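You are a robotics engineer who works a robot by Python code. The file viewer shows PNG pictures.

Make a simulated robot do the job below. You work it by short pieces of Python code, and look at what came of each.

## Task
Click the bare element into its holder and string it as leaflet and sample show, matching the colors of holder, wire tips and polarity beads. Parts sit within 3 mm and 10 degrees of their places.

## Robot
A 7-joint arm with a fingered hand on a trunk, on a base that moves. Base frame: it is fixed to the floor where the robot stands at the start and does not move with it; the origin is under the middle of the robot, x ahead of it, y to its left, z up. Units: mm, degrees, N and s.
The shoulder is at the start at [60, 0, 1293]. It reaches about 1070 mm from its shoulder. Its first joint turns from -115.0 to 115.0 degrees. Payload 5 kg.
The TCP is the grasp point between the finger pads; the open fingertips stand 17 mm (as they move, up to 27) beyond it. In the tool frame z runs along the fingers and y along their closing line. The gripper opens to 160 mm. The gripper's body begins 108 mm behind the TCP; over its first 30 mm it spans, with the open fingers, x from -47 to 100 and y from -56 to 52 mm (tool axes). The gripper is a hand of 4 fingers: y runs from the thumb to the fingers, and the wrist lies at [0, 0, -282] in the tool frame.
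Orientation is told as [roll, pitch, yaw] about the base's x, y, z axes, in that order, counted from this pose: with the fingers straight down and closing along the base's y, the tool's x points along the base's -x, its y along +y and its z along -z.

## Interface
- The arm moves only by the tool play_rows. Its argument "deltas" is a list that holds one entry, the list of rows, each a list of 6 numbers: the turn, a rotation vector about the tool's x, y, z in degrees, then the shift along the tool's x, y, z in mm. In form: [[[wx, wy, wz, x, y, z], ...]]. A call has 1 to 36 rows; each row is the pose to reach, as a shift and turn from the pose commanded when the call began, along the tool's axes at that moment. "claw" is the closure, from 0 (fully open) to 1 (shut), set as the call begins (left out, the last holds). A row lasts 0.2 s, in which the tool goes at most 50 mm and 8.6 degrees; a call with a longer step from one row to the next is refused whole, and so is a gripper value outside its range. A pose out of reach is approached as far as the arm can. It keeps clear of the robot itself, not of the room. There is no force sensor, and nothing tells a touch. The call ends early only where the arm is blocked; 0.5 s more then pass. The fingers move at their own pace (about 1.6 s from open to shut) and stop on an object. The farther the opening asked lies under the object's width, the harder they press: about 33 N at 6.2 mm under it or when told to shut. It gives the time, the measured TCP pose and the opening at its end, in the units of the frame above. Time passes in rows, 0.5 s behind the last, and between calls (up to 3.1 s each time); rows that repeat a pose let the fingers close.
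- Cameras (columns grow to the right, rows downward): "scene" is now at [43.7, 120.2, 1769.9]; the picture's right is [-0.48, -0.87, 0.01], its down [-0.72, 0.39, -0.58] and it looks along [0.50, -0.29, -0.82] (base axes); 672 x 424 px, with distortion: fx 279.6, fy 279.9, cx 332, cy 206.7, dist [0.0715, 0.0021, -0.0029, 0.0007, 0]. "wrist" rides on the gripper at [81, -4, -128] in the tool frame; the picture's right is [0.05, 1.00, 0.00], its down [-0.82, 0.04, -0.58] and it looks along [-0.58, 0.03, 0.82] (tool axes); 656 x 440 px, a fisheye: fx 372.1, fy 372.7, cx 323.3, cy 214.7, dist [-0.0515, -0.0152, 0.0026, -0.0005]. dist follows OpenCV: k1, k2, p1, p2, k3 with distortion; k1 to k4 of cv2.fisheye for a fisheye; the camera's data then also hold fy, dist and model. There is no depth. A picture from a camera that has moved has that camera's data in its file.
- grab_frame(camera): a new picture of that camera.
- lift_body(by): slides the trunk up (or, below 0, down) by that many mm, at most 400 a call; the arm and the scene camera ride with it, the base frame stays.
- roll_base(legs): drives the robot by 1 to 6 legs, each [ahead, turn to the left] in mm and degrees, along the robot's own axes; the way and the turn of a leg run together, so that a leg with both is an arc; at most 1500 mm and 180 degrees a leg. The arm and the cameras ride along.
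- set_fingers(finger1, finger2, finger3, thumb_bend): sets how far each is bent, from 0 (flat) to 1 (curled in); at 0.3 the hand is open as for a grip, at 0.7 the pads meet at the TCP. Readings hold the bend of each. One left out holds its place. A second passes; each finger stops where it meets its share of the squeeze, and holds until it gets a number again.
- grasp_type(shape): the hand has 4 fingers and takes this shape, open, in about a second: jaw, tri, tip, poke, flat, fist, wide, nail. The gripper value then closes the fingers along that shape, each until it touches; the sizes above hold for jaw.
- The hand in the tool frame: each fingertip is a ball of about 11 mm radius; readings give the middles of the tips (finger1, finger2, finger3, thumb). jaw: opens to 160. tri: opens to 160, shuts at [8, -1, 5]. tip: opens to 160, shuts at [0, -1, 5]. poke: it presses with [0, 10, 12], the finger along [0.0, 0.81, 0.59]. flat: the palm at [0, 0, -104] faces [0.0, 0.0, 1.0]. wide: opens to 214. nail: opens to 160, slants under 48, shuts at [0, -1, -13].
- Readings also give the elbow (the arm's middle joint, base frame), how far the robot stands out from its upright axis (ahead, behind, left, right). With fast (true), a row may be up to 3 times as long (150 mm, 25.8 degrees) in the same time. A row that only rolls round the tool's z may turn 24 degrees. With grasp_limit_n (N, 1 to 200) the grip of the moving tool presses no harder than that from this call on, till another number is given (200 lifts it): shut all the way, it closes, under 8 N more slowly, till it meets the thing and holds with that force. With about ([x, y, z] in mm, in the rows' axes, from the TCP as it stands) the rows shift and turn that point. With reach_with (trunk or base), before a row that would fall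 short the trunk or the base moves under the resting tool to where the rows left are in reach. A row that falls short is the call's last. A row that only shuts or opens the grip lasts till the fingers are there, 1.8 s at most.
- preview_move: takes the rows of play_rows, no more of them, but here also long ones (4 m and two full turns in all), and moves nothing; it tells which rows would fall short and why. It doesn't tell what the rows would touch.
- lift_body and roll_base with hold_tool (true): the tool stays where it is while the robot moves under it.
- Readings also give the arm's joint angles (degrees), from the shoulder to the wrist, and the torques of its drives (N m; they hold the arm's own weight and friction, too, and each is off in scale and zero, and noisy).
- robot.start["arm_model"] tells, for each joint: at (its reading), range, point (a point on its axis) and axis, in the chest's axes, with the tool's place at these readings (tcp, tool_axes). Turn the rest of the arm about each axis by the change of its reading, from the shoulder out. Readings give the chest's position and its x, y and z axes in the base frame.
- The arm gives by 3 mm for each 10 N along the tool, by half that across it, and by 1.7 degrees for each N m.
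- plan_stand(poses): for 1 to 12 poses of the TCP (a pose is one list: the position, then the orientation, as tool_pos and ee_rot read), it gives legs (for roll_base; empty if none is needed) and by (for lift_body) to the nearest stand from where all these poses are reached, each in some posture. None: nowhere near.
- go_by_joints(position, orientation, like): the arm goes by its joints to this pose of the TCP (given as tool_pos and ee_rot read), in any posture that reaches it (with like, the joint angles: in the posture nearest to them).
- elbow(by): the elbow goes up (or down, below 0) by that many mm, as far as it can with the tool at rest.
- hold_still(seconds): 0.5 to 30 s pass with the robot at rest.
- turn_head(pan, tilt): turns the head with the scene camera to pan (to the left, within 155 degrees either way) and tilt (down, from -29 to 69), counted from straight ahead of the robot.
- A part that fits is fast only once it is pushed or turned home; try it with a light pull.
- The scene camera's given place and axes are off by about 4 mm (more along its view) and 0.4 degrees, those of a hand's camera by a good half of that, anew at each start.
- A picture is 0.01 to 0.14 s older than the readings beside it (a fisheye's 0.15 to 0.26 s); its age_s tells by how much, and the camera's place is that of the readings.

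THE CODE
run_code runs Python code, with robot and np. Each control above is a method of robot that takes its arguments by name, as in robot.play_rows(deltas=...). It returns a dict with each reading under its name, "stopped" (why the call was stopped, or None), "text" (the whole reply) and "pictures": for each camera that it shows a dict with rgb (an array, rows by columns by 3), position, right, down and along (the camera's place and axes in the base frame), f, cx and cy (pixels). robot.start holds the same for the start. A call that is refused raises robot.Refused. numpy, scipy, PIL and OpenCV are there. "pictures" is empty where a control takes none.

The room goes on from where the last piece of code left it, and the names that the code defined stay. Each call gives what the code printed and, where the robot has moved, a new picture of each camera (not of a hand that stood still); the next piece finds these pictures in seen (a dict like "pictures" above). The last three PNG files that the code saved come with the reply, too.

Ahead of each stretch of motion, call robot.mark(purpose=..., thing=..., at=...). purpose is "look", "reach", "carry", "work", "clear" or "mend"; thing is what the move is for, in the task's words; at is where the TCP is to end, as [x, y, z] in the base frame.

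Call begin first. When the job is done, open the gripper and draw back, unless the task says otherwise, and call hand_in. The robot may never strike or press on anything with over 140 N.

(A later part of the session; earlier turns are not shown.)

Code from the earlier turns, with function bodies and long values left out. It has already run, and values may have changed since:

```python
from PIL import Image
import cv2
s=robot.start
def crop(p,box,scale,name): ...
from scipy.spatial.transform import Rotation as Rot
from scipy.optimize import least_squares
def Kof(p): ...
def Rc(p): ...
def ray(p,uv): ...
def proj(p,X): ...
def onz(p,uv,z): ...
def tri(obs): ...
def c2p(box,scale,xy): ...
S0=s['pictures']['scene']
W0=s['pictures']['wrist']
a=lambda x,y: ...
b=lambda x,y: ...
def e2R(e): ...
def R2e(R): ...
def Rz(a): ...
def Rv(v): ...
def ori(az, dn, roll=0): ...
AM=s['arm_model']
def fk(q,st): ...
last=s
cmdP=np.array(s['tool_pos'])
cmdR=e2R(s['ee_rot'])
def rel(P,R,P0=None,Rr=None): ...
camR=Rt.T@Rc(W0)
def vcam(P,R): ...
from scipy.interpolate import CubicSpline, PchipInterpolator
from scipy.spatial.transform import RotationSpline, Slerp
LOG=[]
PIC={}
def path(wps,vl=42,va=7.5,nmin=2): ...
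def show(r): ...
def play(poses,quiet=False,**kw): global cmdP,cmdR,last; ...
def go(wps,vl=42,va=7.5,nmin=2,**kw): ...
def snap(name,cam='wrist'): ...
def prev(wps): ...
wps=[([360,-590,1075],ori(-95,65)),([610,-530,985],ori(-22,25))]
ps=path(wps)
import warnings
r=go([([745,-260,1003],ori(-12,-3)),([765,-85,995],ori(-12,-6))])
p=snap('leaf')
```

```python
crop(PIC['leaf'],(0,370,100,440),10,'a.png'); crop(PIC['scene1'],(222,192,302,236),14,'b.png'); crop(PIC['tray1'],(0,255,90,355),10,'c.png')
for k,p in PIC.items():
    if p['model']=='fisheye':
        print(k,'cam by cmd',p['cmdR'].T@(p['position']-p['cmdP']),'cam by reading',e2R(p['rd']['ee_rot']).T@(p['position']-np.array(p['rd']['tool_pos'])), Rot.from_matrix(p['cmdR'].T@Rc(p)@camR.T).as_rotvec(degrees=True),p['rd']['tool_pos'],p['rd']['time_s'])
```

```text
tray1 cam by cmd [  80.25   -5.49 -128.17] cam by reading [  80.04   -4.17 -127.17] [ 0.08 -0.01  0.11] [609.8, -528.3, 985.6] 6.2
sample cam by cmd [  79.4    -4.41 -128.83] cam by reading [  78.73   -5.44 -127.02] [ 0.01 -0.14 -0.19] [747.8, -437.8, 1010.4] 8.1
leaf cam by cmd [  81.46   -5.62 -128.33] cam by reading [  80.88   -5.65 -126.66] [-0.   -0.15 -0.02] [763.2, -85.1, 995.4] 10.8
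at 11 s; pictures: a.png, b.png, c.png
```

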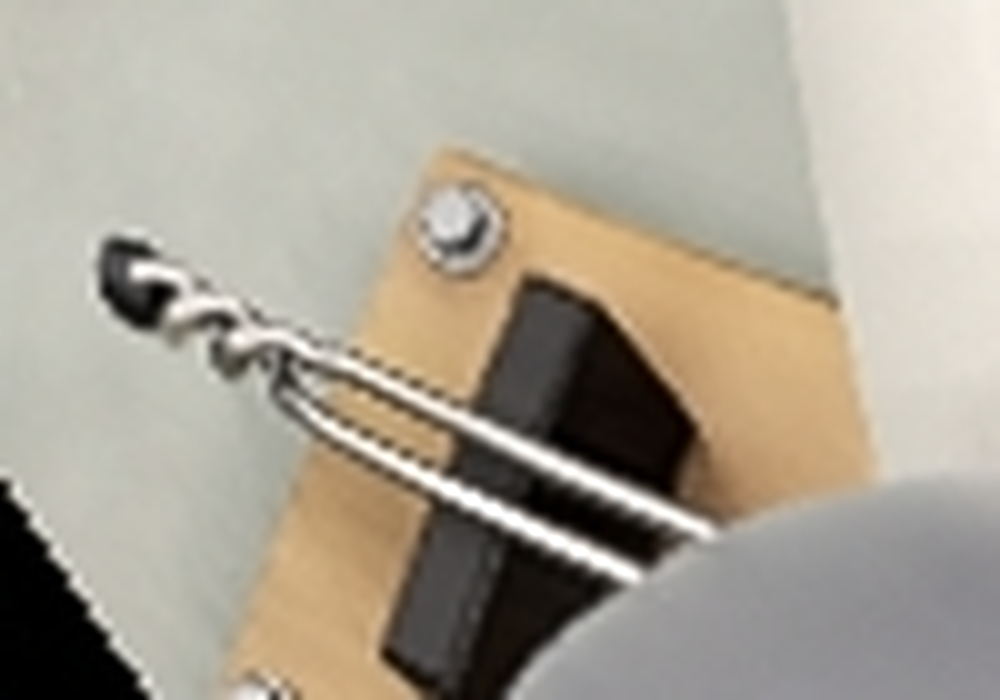

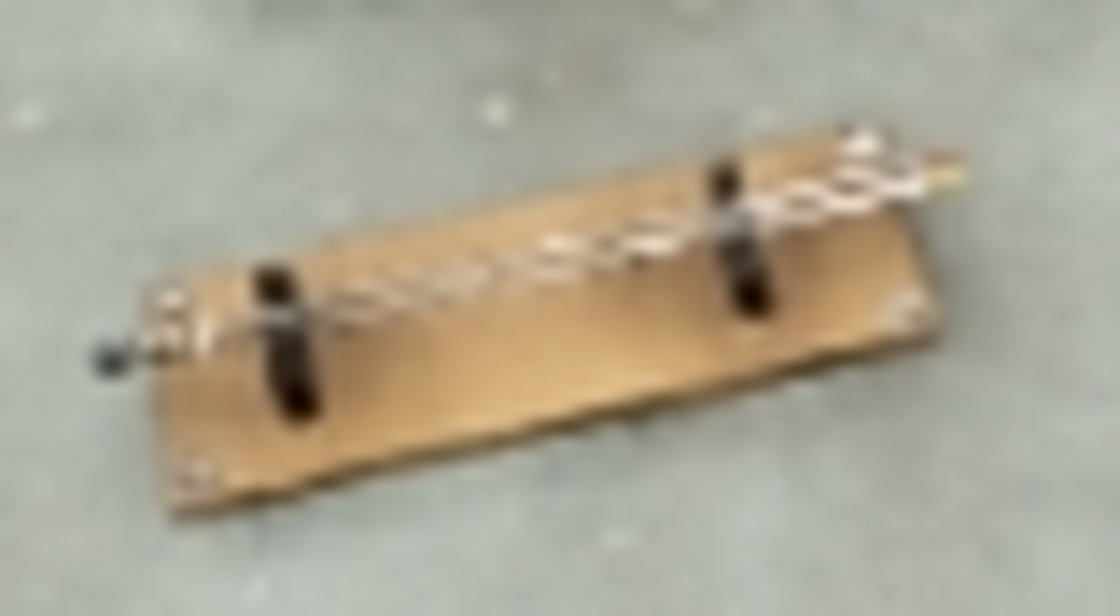

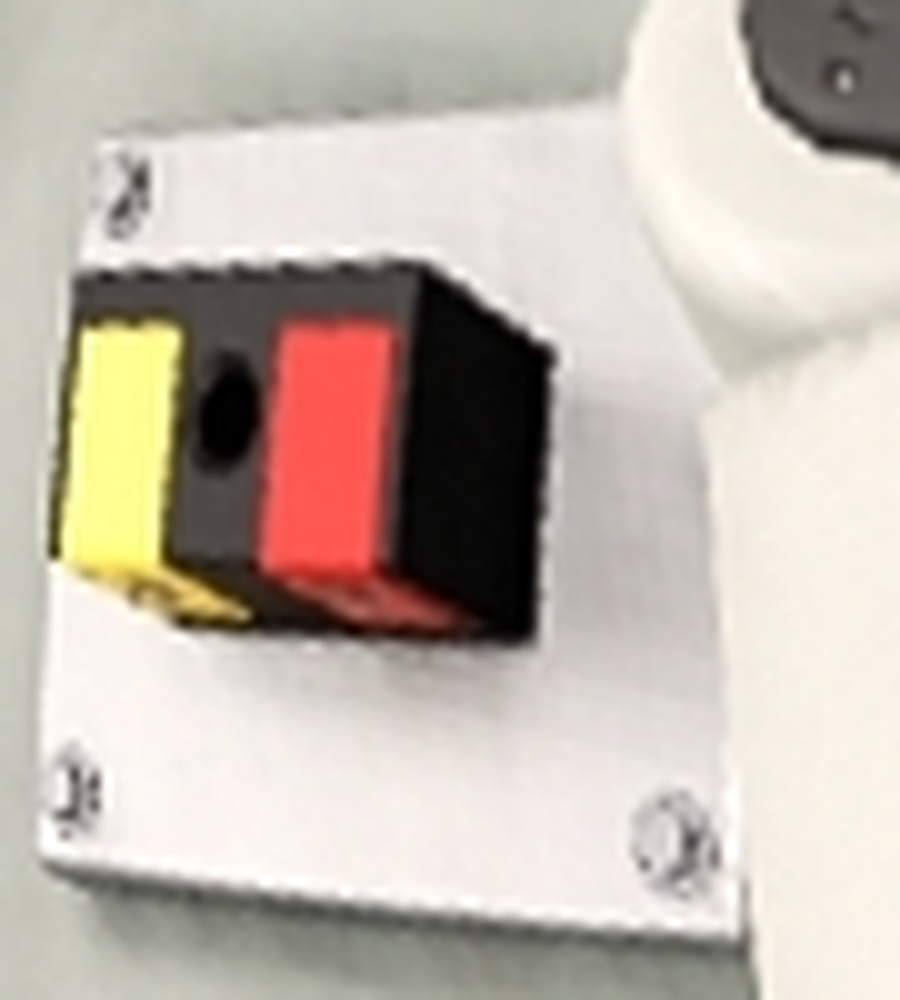

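```python
TA=-12.0
def T(X): return np.array(X)@Rz(TA)      # base -> table axes (u ahead, v left)
def B(X): return np.array(X,float)@Rz(TA).T
L=PIC['leaf'];SM=PIC['sample'];TR=PIC['tray1'];S1=PIC['scene1']
def rep(n,obs):
    X,e=tri(obs);print(n,X,T(X),e);return X
rep('leaf TR',[(L,(515.5,53.5)),(SM,(165,25))])
rep('leaf TR s',[(L,(515.5,53.5)),(S0,a(603,86))])
rep('leaf TL s',[(L,(131,33.5)),(S0,a(78,168))])
rep('sample ytip',[(L,(618,93)),(SM,(320.3,33))])
sc=lambda x,y:c2p((222,192),14,(x,y)); lf=lambda x,y:c2p((0,370),10,(x,y))
rep('ball',[(L,lf(138,283)),(S1,sc(108,357))])
rep('screw',[(L,lf(460,228)),(S1,sc(172,298))])
rep('hole',[(TR,c2p((0,255),10,(228,413))),(S0,a(657,520))])
rep('tray screw FL',[(TR,(163.5,226.5)),(W0,b(762,470))])
rep('tray screw FR',[(TR,(442.5,196.3)),(W0,b(117,384))])
rep('bead4',[(TR,(394,316.5)),(W0,b(405,293))])
rep('sample screw',[(TR,(206.3,131.5)),(SM,(339.3,320.7))])
for uv in [(287,97),(265,200),(218,200)]: print(onz(W0,uv,0),onz(W0,uv,800))
poses=[([735,55,835],ori(78,30)),([702,-251,990],ori(-12,120)),([702,-251,920],ori(-12,120)),([617,-424,818],ori(-102,58)),([582,-585,818],ori(-102,58)),([697,-441,845],ori(-102,58)),([651,-658,818],ori(-102,58)),([702,-251,1080],ori(-102,58))]
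r=robot.plan_stand(poses=[[float(x) for x in list(P)+list(R2e(R))] for P,R in poses]);print(r['text'])
```

```text
leaf TR [ 954.15 -338.5  1064.29] [1003.67 -132.72 1064.29] [array([-0. ,  0.8]), array([-0.1, -1. ])]
leaf TR s [ 960.01 -341.72 1065.77] [1010.08 -134.65 1065.77] [array([-1.1, -0.7]), array([0.3, 0.2])]
leaf TL s [1046.15   69.6  1068.56] [1008.82  285.59 1068.56] [array([ 3.1, -2. ]), array([-0.7,  0.8])]
sample ytip [ 877.46 -459.72 1058.84] [ 953.86 -267.24 1058.84] [array([-0. ,  1.1]), array([-0.1, -1.9])]
ball [763.35 170.52 835.07] [711.21 325.5  835.07] [array([-0.9, -3.3]), array([0.4, 0.6])]
screw [789.88 149.51 814.82] [741.53 310.47 814.82] [array([-0.9, -3.4]), array([0.4, 0.7])]
hole [ 693.37 -248.23  840.7 ] [729.83 -98.64 840.7 ] [array([-1.6, -3.9]), array([0.5, 0.9])]
tray screw FL [ 736.65 -418.68  802.17] [ 807.6  -256.38  802.17] [array([ 2.5, -1.1]), array([ 1.3, -0. ])]
tray screw FR [ 673.93 -694.25  806.67] [ 803.55 -538.96  806.67] [array([ 0.3, -0.3]), array([ 0.2, -0.1])]
bead4 [ 577.15 -584.33  826.11] [ 686.03 -451.56  826.11] [array([-0.4,  0.4]), array([-0.2,  0.1])]
sample screw [ 833.55 -482.15  812.59] [ 915.58 -298.31  812.59] [array([-0.1,  0.5]), array([ 0.2, -0.5])]
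[ 431.62 -713.34    0.  ] [ 183.85 -642.95  800.  ]
[ 857.09 -798.22    0.  ] [ 331.62 -672.43  800.  ]
[ 866.11 -993.58    0.  ] [ 334.75 -740.28  800.  ]
legs: [[0.0, -18.4], [237.2, 0.0], [0.0, 18.4]]
by: 0.0
at 11 s; pictures: scene, wrist
```

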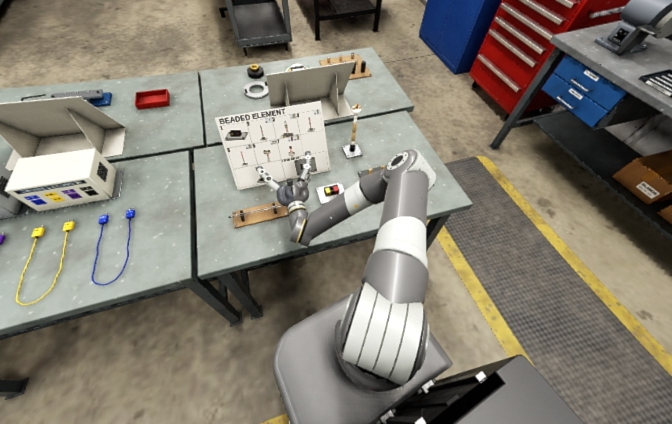

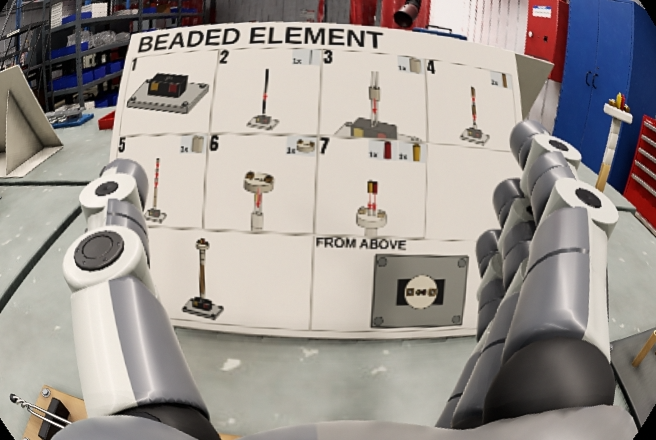

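```python
for uv in [(238,322),(257,315),(428,250)]: print('foot',onz(S1,uv,0),T(onz(S1,uv,0)))
for z in (200,300,400,1150): print(z,[onz(S1,uv,z).round() for uv in [(276,350),(290,328),(345,300),(440,335)]])
print('edge',[T(onz(S1,uv,800)).round() for uv in [(199,279),(385,236),(470,204)]])
lo=np.array(AM['range'])[:,0];hi=np.array(AM['range'])[:,1]
def ik(P,R,st,q0):
    def f(q):
        p,Rr,_=fk(q,st); return np.r_[(p+np.array([23,0,-5])-P),300*Rot.from_matrix(Rr@R.T).as_rotvec(),0.01*(q-q0)]
    o=least_squares(f,np.clip(q0,lo+1,hi-1),bounds=(lo,hi)); return o.x,np.linalg.norm(o.fun[:6])
def stand(dx,dy,h,dz=0):
    return {'chest position':np.array([2.9+dx,-1+dy,0])+Rz(h)@np.array([25.8,0.8,1297.5+dz]),'chest axes':(Rz(h)@np.array(last['chest axes']).T).T}
for st in [(0,0,0),(130,-15,-12),(180,-25,-15),(225,-75,0)]:
    print(st); q=np.array(last['joint angles'])
    for P,R in poses:
        q,e=ik(np.array(P),R,stand(*st),q); print('   ',q.round(),round(e,1),fk(q,stand(*st))[2][3].round())
crop(S1,(170,230,470,424),4,'a.png')
```

```text
foot [665.3 389.8   0. ] [569.72 519.6    0.  ]
foot [647.86 279.99   0.  ] [575.49 408.56   0.  ]
foot [ 487.54 -909.82    0.  ] [ 666.05 -788.58    0.  ]
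200 [array([376., 236., 200.]), array([435., 135., 200.]), array([ 419., -189.,  200.]), array([  38., -527.,  200.])]
300 [array([355., 228., 300.]), array([410., 134., 300.]), array([ 395., -169.,  300.]), array([  38., -486.,  300.])]
400 [array([334., 221., 400.]), array([385., 133., 400.]), array([ 371., -149.,  400.]), array([  39., -445.,  400.])]
1150 [array([ 175.,  166., 1150.]), array([ 198.,  126., 1150.]), array([ 192.,   -2., 1150.]), array([  41., -136., 1150.])]
edge [array([506., 457., 800.]), array([ 475., -243.,  800.]), array([ 517., -646.,  800.])]
(0, 0, 0)
    [  8.  85. -15.  64. -69. -91. 149.] 0.0 [ 444.  -64. 1288.]
    [ 13.  46. -10. 114. -90.  -4. 172.] 287.9 [ 355.  -74. 1536.]
    [ 15.  53.  -7. 110. -90.  -2. 172.] 271.3 [ 380.  -91. 1496.]
    [  6.  78. -32.  74. -11.  33. 172.] 0.0 [ 441.  -63. 1338.]
    [ 25.  84. -29.  56. -12.  37. 158.] 0.0 [ 403. -184. 1299.]
    [ 11.  84. -31.  51. -15.  52. 165.] 0.0 [ 438.  -94. 1299.]
    [ 38. 102. -31.  12. -16.  60. 148.] 29.0 [ 342. -243. 1180.]
    [  9.  87. -41.   2. -38. 130. 134.] 89.8 [ 439.  -86. 1283.]
(130, -15, -12)
    [ -2.  75.  -9.  95. -71. -82. 125.] 0.0 [ 566. -101. 1355.]
    [ 16.  59.  10.  72. -42.  96.  58.] 0.0 [ 504. -184. 1460.]
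    [ 16.  66.  10.  69. -41.  91.  61.] 0.0 [ 520. -192. 1414.]
    [-15.  75. -40. 102.  31.  13. 146.] 0.0 [ 572.  -30. 1364.]
    [  7.  77. -38.  87.  25.  14. 135.] 0.0 [ 546. -172. 1350.]
    [-16.  78. -45.  88.  23.  28. 148.] 0.0 [ 574.  -26. 1348.]
    [ 12.  87. -44.  60.  20.  33. 136.] 0.0 [ 532. -210. 1283.]
    [-51.  55. -65. 107.  10.  52. 149.] 0.0 [ 466.  151. 1501.]
(180, -25, -15)
    [ -3.  73.  -7. 104. -71. -79. 116.] 0.0 [ 611. -123. 1368.]
    [ 14.  53.  10.  85. -38.  87.  62.] 0.0 [ 531. -195. 1498.]
    [ 14.  60.   9.  83. -37.  81.  66.] 0.0 [ 552. -206. 1453.]
    [-16.  71. -36. 111.  36.   3. 142.] 0.0 [ 616.  -54. 1387.]
    [  7.  73. -34.  96.  28.   5. 132.] 0.0 [ 584. -199. 1376.]
    [-20.  74. -43.  98.  28.  20. 145.] 0.0 [ 620.  -32. 1371.]
    [  9.  82. -41.  73.  23.  23. 132.] 0.0 [ 583. -219. 1316.]
    [-60.  53. -69. 117.  13.  47. 148.] 0.0 [ 488.  159. 1516.]
(225, -75, 0)
    [  9.  72.  -7. 112. -65. -79. 108.] 0.0 [ 661. -138. 1373.]
    [ 27.  46.   8.  98. -33.  79.  67.] 0.0 [ 561. -210. 1532.]
    [ 27.  54.   7.  95. -32.  72.  70.] 0.0 [ 589. -223. 1486.]
    [ -0.  67. -31. 120.  43.  -7. 140.] 0.0 [ 656.  -95. 1411.]
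    [ 24.  68. -29. 107.  31.  -6. 132.] 0.0 [ 618. -243. 1404.]
    [ -8.  70. -40. 109.  33.  11. 145.] 0.0 [ 660.  -50. 1395.]
    [ 23.  76. -36.  87.  26.  11. 131.] 0.0 [ 629. -247. 1354.]
    [-55.  51. -72. 126.  13.  45. 151.] 0.0 [ 493.  153. 1530.]
at 11 s; pictures: a.png
```

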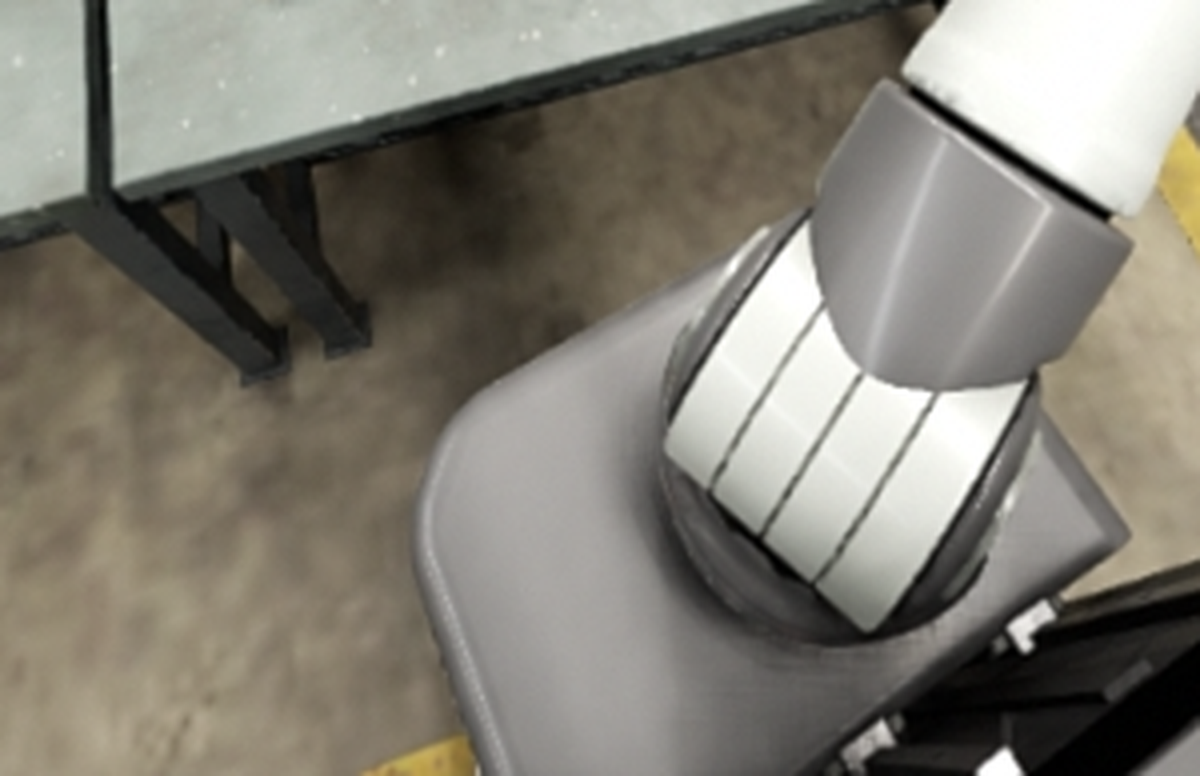

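```python
pts=[[763,170,838],[735,55,838],[710,-65,838],[697,-249,840]]
for P,R in [([680,-50,950],ori(40,30)),([690,-20,950],ori(40,30)),([690,-30,960],ori(35,32)),([730,30,900],ori(78,30)),([735,55,838],ori(78,30))]:
    c=vcam(P,R); print(c['position'],proj(c,pts).round().tolist())
    q,e=ik(np.array(P),R,stand(186,-33,-20),np.array(last['joint angles'])); print(q.round(),e)
prev([([690,-30,960],ori(35,32))])
```

```text
[ 624.28  -92.88 1082.7 ] [[207.0, 63.0], [263.0, 138.0], [358.0, 255.0], [530.0, 415.0]]
[ 29.  56.  13. 141. -52. -63.  86.] 0.0034960072212846657
[ 634.28  -62.88 1082.7 ] [[217.0, 81.0], [280.0, 166.0], [382.0, 292.0], [544.0, 441.0]]
[ 29.  58.  18. 141. -46. -61.  80.] 0.0033466125897600686
[ 634.58  -65.18 1095.07] [[195.0, 84.0], [263.0, 163.0], [369.0, 276.0], [539.0, 410.0]]
[ 33.  56.  22. 145. -38. -57.  75.] 0.003332260921081425
[ 712.49  -38.09 1032.7 ] [[326.0, 67.0], [316.0, 206.0], [310.0, 423.0], [346.0, 630.0]]
[ -4.  63.  -5. 111. -77. -77. 117.] 0.003561474441993021
[717.49 -13.09 970.7 ] [[331.0, 23.0], [320.0, 195.0], [312.0, 504.0], [353.0, 674.0]]
[ -7.  72.  -5. 105. -72. -77. 114.] 0.003446811715219702
every row is in reach
fingertips at the last pose, as now bent (base frame): [[758.0, -90.0, 983.0], [745.0, -99.0, 957.0], [732.0, -109.0, 932.0], [639.0, 49.0, 959.0]]
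at 11 s; pictures: scene, wrist
```

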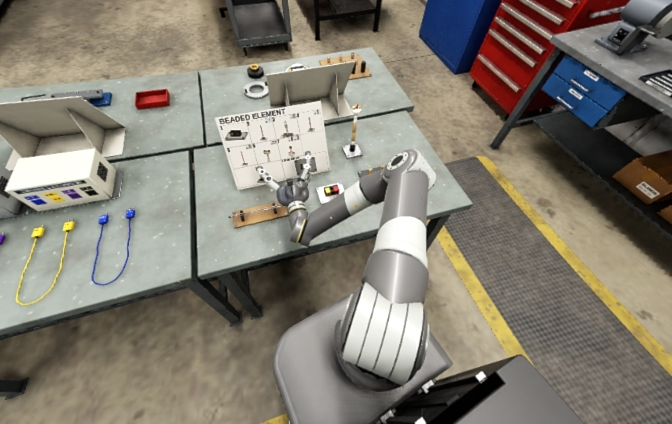

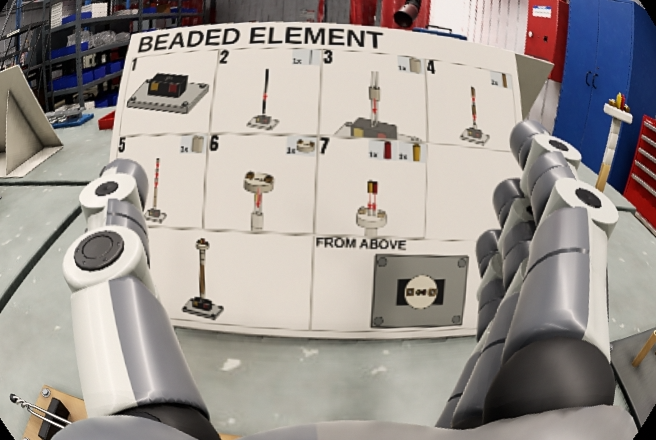

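```python
robot.mark(purpose='reach',thing='bare element',at=[735,55,838])
r=go([([695,-35,950],ori(35,30))])
p=snap('el1'); crop(p,(160,40,420,320),4.5,'a.png')
```

```text
t 14.0 stop None pos [692.3, -34.5, 950.6] rot [0.1, 59.7, -145.1] w 159.8 q [43.4, 58.0, 22.3, 115.4, -55.2, -46.8, 101.9]
  cmd [695. -35. 950.] [   0.   60. -145.] err [-2.7  0.5  0.6] roterr [-0.21  0.22 -0.19]
  tips [[29.9, 89.4, 5.4], [0.1, 89.5, 5.5], [-29.7, 90.3, 6.5], [-0.6, -92.1, 3.9]] bend [0.3, 0.3, 0.3, 0.3] tq [2.41, -22.31, 7.04, -3.78, -0.3, -2.26, -0.01]
at 14 s; pictures: scene, wrist, a.png
```

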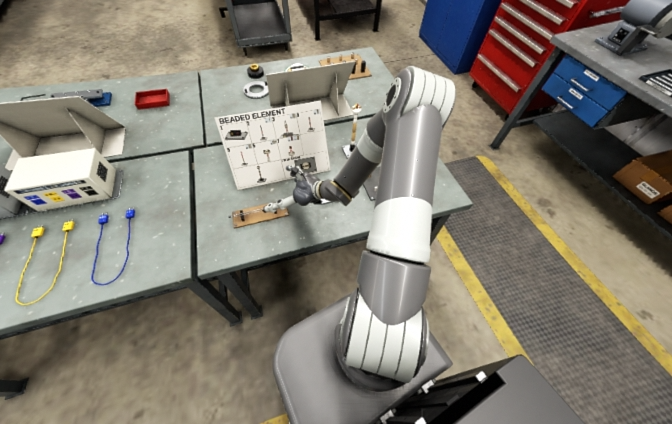

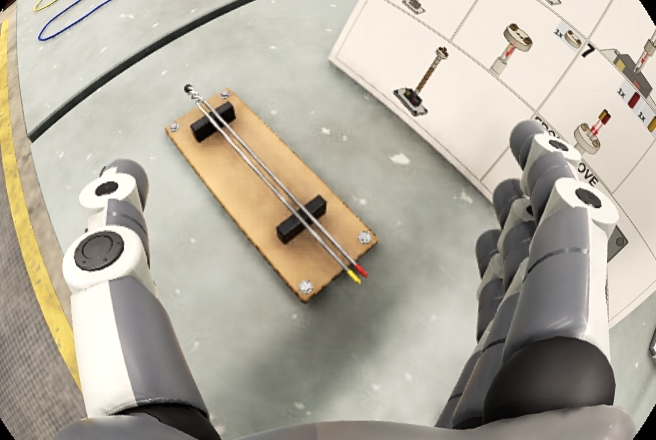

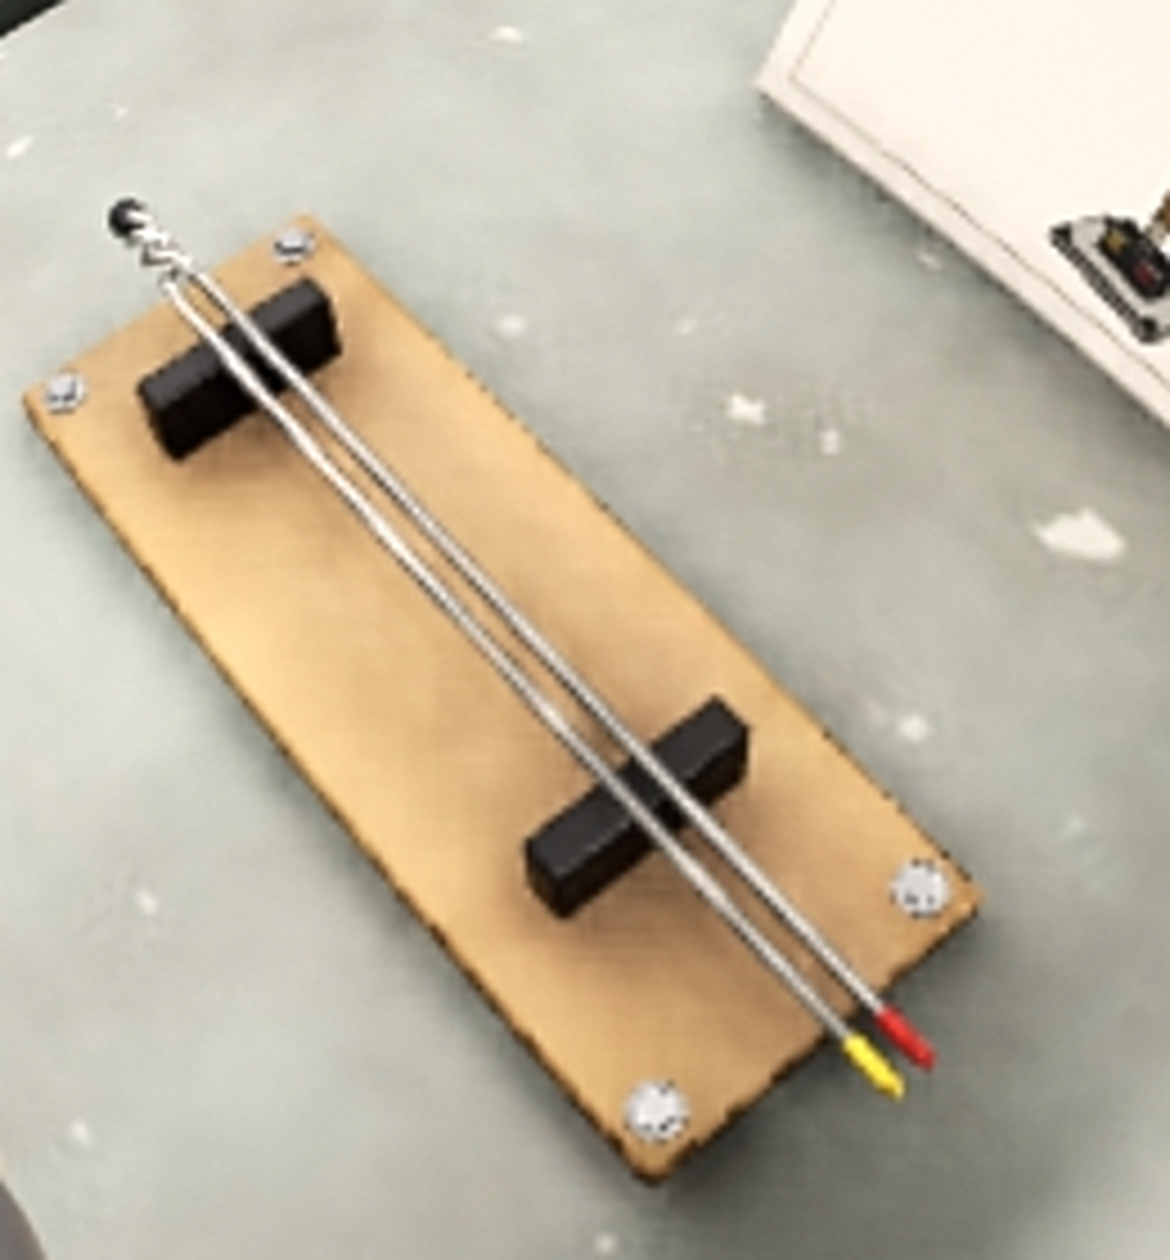

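```python
E1=PIC['el1']; e1=lambda x,y:c2p((160,40),4.5,(x,y))
rep('ball',[(L,lf(138,283)),(E1,e1(127,218))]); rep('screw',[(L,lf(460,228)),(E1,e1(292,245))]); rep('post',[(L,lf(590,300)),(E1,e1(327,297))])
print(onz(E1,e1(900,1095),835),onz(E1,e1(932,1067),835))
r=robot.grasp_type(shape='tip'); last=r; show(r)
r=go([([728,22,905],ori(78,30))],claw=0.6)
p=snap('el2'); crop(p,(220,30,420,440),3,'a.png')
```

```text
ball [750.87 153.09 852.78] [702.63 305.86 852.78] [array([-1.3, -1. ]), array([0.8, 1.2])]
screw [773.11 130.94 837.29] [728.99 288.81 837.29] [array([-1.1, -0.9]), array([0.6, 1.1])]
post [760.73 105.83 849.46] [722.1  261.68 849.46] [array([-0.8, -0.7]), array([0.4, 0.8])]
[706.5  -61.39 835.  ] [713.16 -62.87 835.  ]
t 14.9 stop None pos [693.9, -33.4, 949.9] rot [0.1, 59.7, -145.1] w 159.8 q [43.3, 58.1, 22.2, 115.4, -55.2, -46.8, 101.8]
  cmd [695. -35. 950.] [   0.   60. -145.] err [-1.1  1.6 -0.1] roterr [-0.21  0.22 -0.19]
  tips [[28.8, 122.6, -13.3], [0.1, 89.5, 5.5], [-30.5, 122.8, -13.1], [-0.1, -92.7, 3.7]] bend [0.02, 0.3, 0.02, 0.26] tq [2.75, -22.45, 7.31, -3.08, -0.23, -2.02, -0.24]
t 17.8 stop None pos [726.3, 22.6, 905.4] rot [-0.6, 60.0, -102.3] w 64.1 q [28.9, 74.0, 14.0, 73.3, -106.3, -73.2, 149.9]
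  cmd [728.  22. 905.] [   0.   60. -102.] err [-1.7  0.6  0.4] roterr [0.06 0.29 0.22]
  tips [[29.9, 124.2, -14.8], [-0.2, 41.9, 5.9], [-29.6, 125.7, -15.4], [-0.4, -44.9, 3.5]] bend [0.01, 0.54, 0.01, 0.54] tq [3.18, -29.58, 6.21, -6.5, 0.73, -1.39, -0.1]
at 18 s; pictures: scene, wrist, a.png
```

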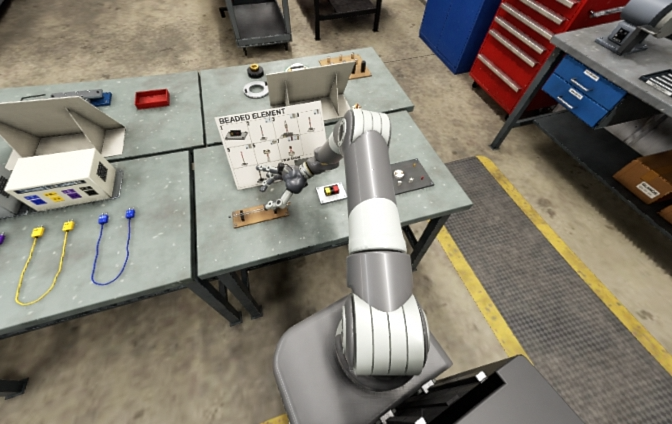

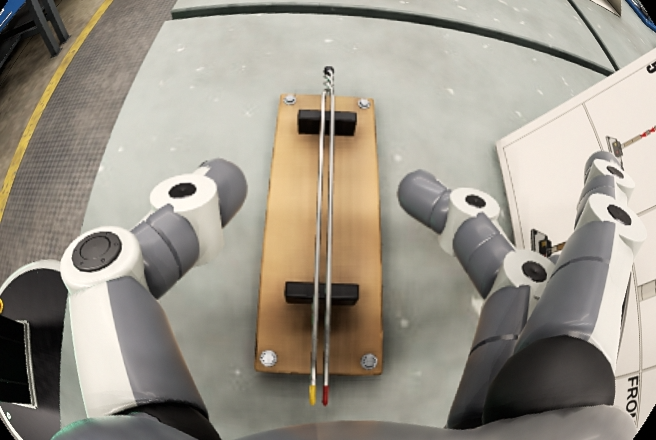

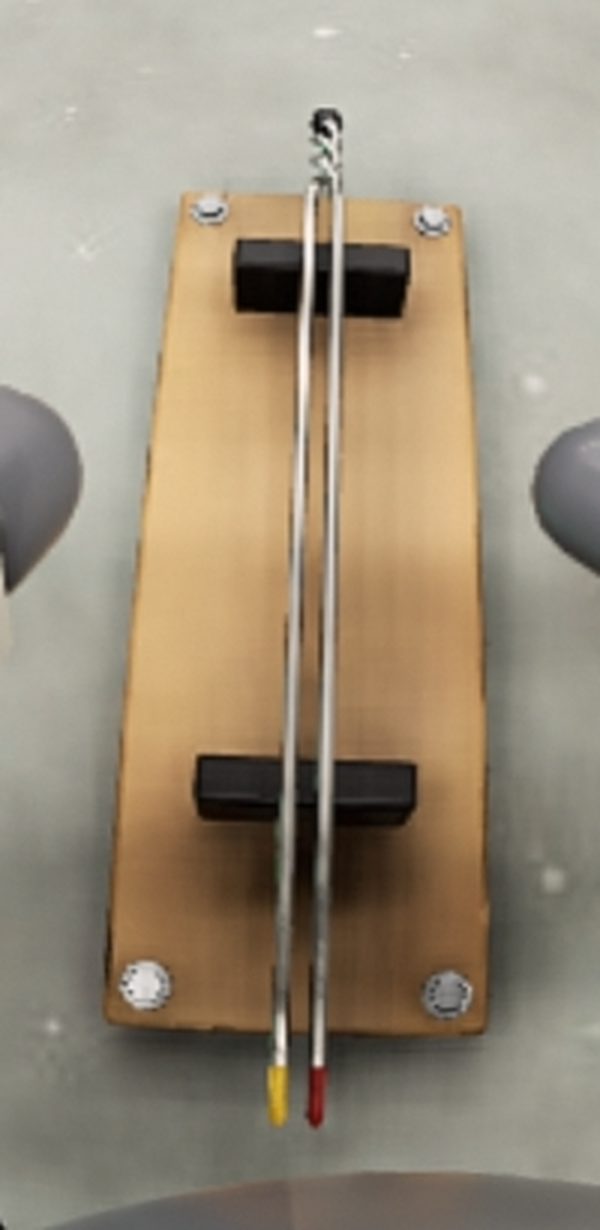

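```python
E2=PIC['el2']; e2=lambda x,y:c2p((220,30),3,(x,y))
rep('ball',[(E2,e2(327,123)),(E1,e1(127,218))])
rep('screwFL',[(E2,e2(432,220)),(E1,e1(292,245))])
rep('screwNL',[(E2,e2(209,209)),(E1,e1(64,392))])
rep('screwFR',[(E2,e2(447,993)),(E1,e1(921,888))])
rep('screwNR',[(E2,e2(145,985)),(E1,e1(657,1110))])
rep('ytip',[(E2,e2(278,1128)),(E1,e1(901,1097))])
rep('rtip',[(E2,e2(315,1128)),(E1,e1(933,1069))])
rep('ystart',[(E2,e2(278,1067)),(E1,e1(851,1040))])
rep('rstart',[(E2,e2(317,1067)),(E1,e1(885,1013))])
rep('post top',[(E2,e2(196,757)),(E1,e1(526,843))])
rep('board c',[(E2,e2(488,1030)),(E1,e1(986,897))])
for k,p in PIC.items():
    if p['model']=='fisheye':
        print(k,'cam by cmd',p['cmdR'].T@(p['position']-p['cmdP']),'cam by reading',e2R(p['rd']['ee_rot']).T@(p['position']-np.array(p['rd']['tool_pos'])), Rot.from_matrix(p['cmdR'].T@Rc(p)@camR.T).as_rotvec(degrees=True),Rot.from_matrix(e2R(p['rd']['ee_rot']).T@Rc(p)@camR.T).as_rotvec(degrees=True),p['rd']['tool_pos'],p['rd']['time_s'])
r=robot.grab_frame(camera='wrist'); print(r.keys()); print(r['text'])
r2=robot.grab_frame(camera='wrist'); print(r['pictures']['wrist']['position'],r2['pictures']['wrist']['position'],E2['position'],last['pictures'].get('wrist',{}).get('position'), np.abs(r['pictures']['wrist']['rgb'].astype(float)-r2['pictures']['wrist']['rgb']).mean())
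crop(E2,(170,140,470,250),4.5,'a.png')
```

```text
ball [766.01 182.82 822.91] [711.26 338.09 822.91] [array([ 0.1, -0.9]), array([0.3, 0.7])]
screwFL [793.67 160.88 801.19] [742.88 322.37 801.19] [array([ 0., -1.]), array([0.4, 0.7])]
screwNL [730.72 171.79 803.86] [679.03 319.96 803.86] [array([ 0. , -0.9]), array([0.4, 0.7])]
screwFR [748.98 -42.67 805.85] [741.49 113.99 805.85] [array([-0.8, -1.2]), array([1.2, 0.3])]
screwNR [687.8  -29.95 806.81] [679.   113.7  806.81] [array([-0.8, -1.5]), array([1.3, 0.5])]
ytip [709.33 -62.6  826.26] [706.85  86.25 826.26] [array([-1.2, -1.8]), array([1.7, 0.4])]
rtip [716.16 -63.97 826.31] [713.81  86.32 826.31] [array([-1.1, -1.5]), array([1.5, 0.3])]
ystart [711.59 -50.68 828.23] [706.58  98.37 828.23] [array([-1. , -1.6]), array([1.5, 0.4])]
rstart [718.79 -52.2  827.3 ] [713.94  98.38 827.3 ] [array([-0.8, -1.3]), array([1.2, 0.3])]
post top [706.62  12.08 826.65] [688.67 158.73 826.65] [array([-0.6, -1.6]), array([1.2, 0.7])]
board c [756.83 -52.79 801.03] [751.26 105.72 801.03] [array([-0.8, -1.1]), array([1.1, 0.2])]
tray1 cam by cmd [  80.25   -5.49 -128.17] cam by reading [  80.04   -4.17 -127.17] [ 0.08 -0.01  0.11] [ 0.14 -0.01 -0.1 ] [609.8, -528.3, 985.6] 6.2
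sample cam by cmd [  79.4    -4.41 -128.83] cam by reading [  78.73   -5.44 -127.02] [ 0.01 -0.14 -0.19] [ 0.01 -0.01 -0.03] [747.8, -437.8, 1010.4] 8.1
leaf cam by cmd [  81.46   -5.62 -128.33] cam by reading [  80.88   -5.65 -126.66] [-0.   -0.15 -0.02] [ 0.2  -0.15 -0.02] [763.2, -85.1, 995.4] 10.8
el1 cam by cmd [  81.6    -6.37 -126.26] cam by reading [  81.39   -4.07 -124.74] [ 0.16 -0.32  0.03] [ 0.35 -0.02 -0.02] [692.3, -34.5, 950.6] 14.0
el2 cam by cmd [  82.07   -2.82 -126.46] cam by reading [  81.6    -2.   -126.45] [ 0.4  -0.12  0.22] [ 0.06 -0.12  0.07] [726.3, 22.6, 905.4] 17.8
dict_keys(['stopped', 'text', 'taken', 'pictures'])
taken
[ 711.   -44.4 1039.3] [ 711.   -44.4 1039.3] [ 711.   -44.4 1039.3] None 12.22704984294161
at 18 s; pictures: a.png
```

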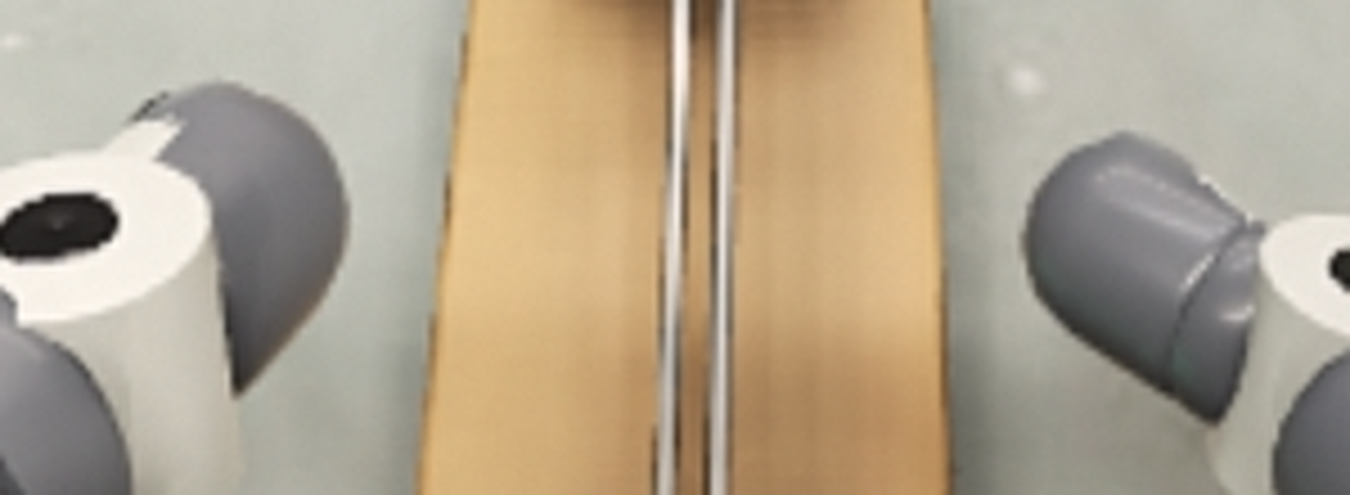

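```python
W0=dict(W0); W0['rd']={k:v for k,v in s.items() if k!='pictures'}; W0['cmdP']=np.array(s['tool_pos']);W0['cmdR']=e2R(s['ee_rot']); PIC['w0']=W0
def ortho(p,z,u0,u1,v0,v1,res=1.,img=None):
    us=np.arange(u1,u0,-res);vs=np.arange(v1,v0,-res)
    U,V=np.meshgrid(us,vs,indexing='ij'); X=B(np.c_[U.ravel(),V.ravel(),np.full(U.size,z)])
    uv=proj(p,X).reshape(len(us),len(vs),2).astype(np.float32)
    return cv2.remap(p['rgb'] if img is None else img,uv[...,0],uv[...,1],cv2.INTER_CUBIC,borderValue=0)
ims=[ortho(PIC[k],798,460,1100,-760,520,1.6) for k in ['w0','tray1','sample','leaf','el1','el2']]
Image.fromarray(np.vstack([np.hstack(ims[0:2]),np.hstack(ims[2:4]),np.hstack(ims[4:6])])).save('a.png')
fr=[robot.grab_frame(camera='wrist')['pictures']['wrist']['rgb'].astype(float) for i in range(4)]
print([f.mean((0,1)) for f in fr]); d=fr[0]/fr[0].mean((0,1))-fr[1]/fr[1].mean((0,1)); print(d.std()*fr[0].mean())
Image.fromarray(np.clip(128+d*fr[0].mean()*4,0,255).astype(np.uint8)).save('b.png')
```

```text
[array([161.42, 155.08, 143.04]), array([143.02, 137.26, 126.47]), array([151.37, 145.31, 133.94]), array([158.55, 152.27, 140.41])]
1.5107275770906363
at 18 s; pictures: a.png, b.png
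```

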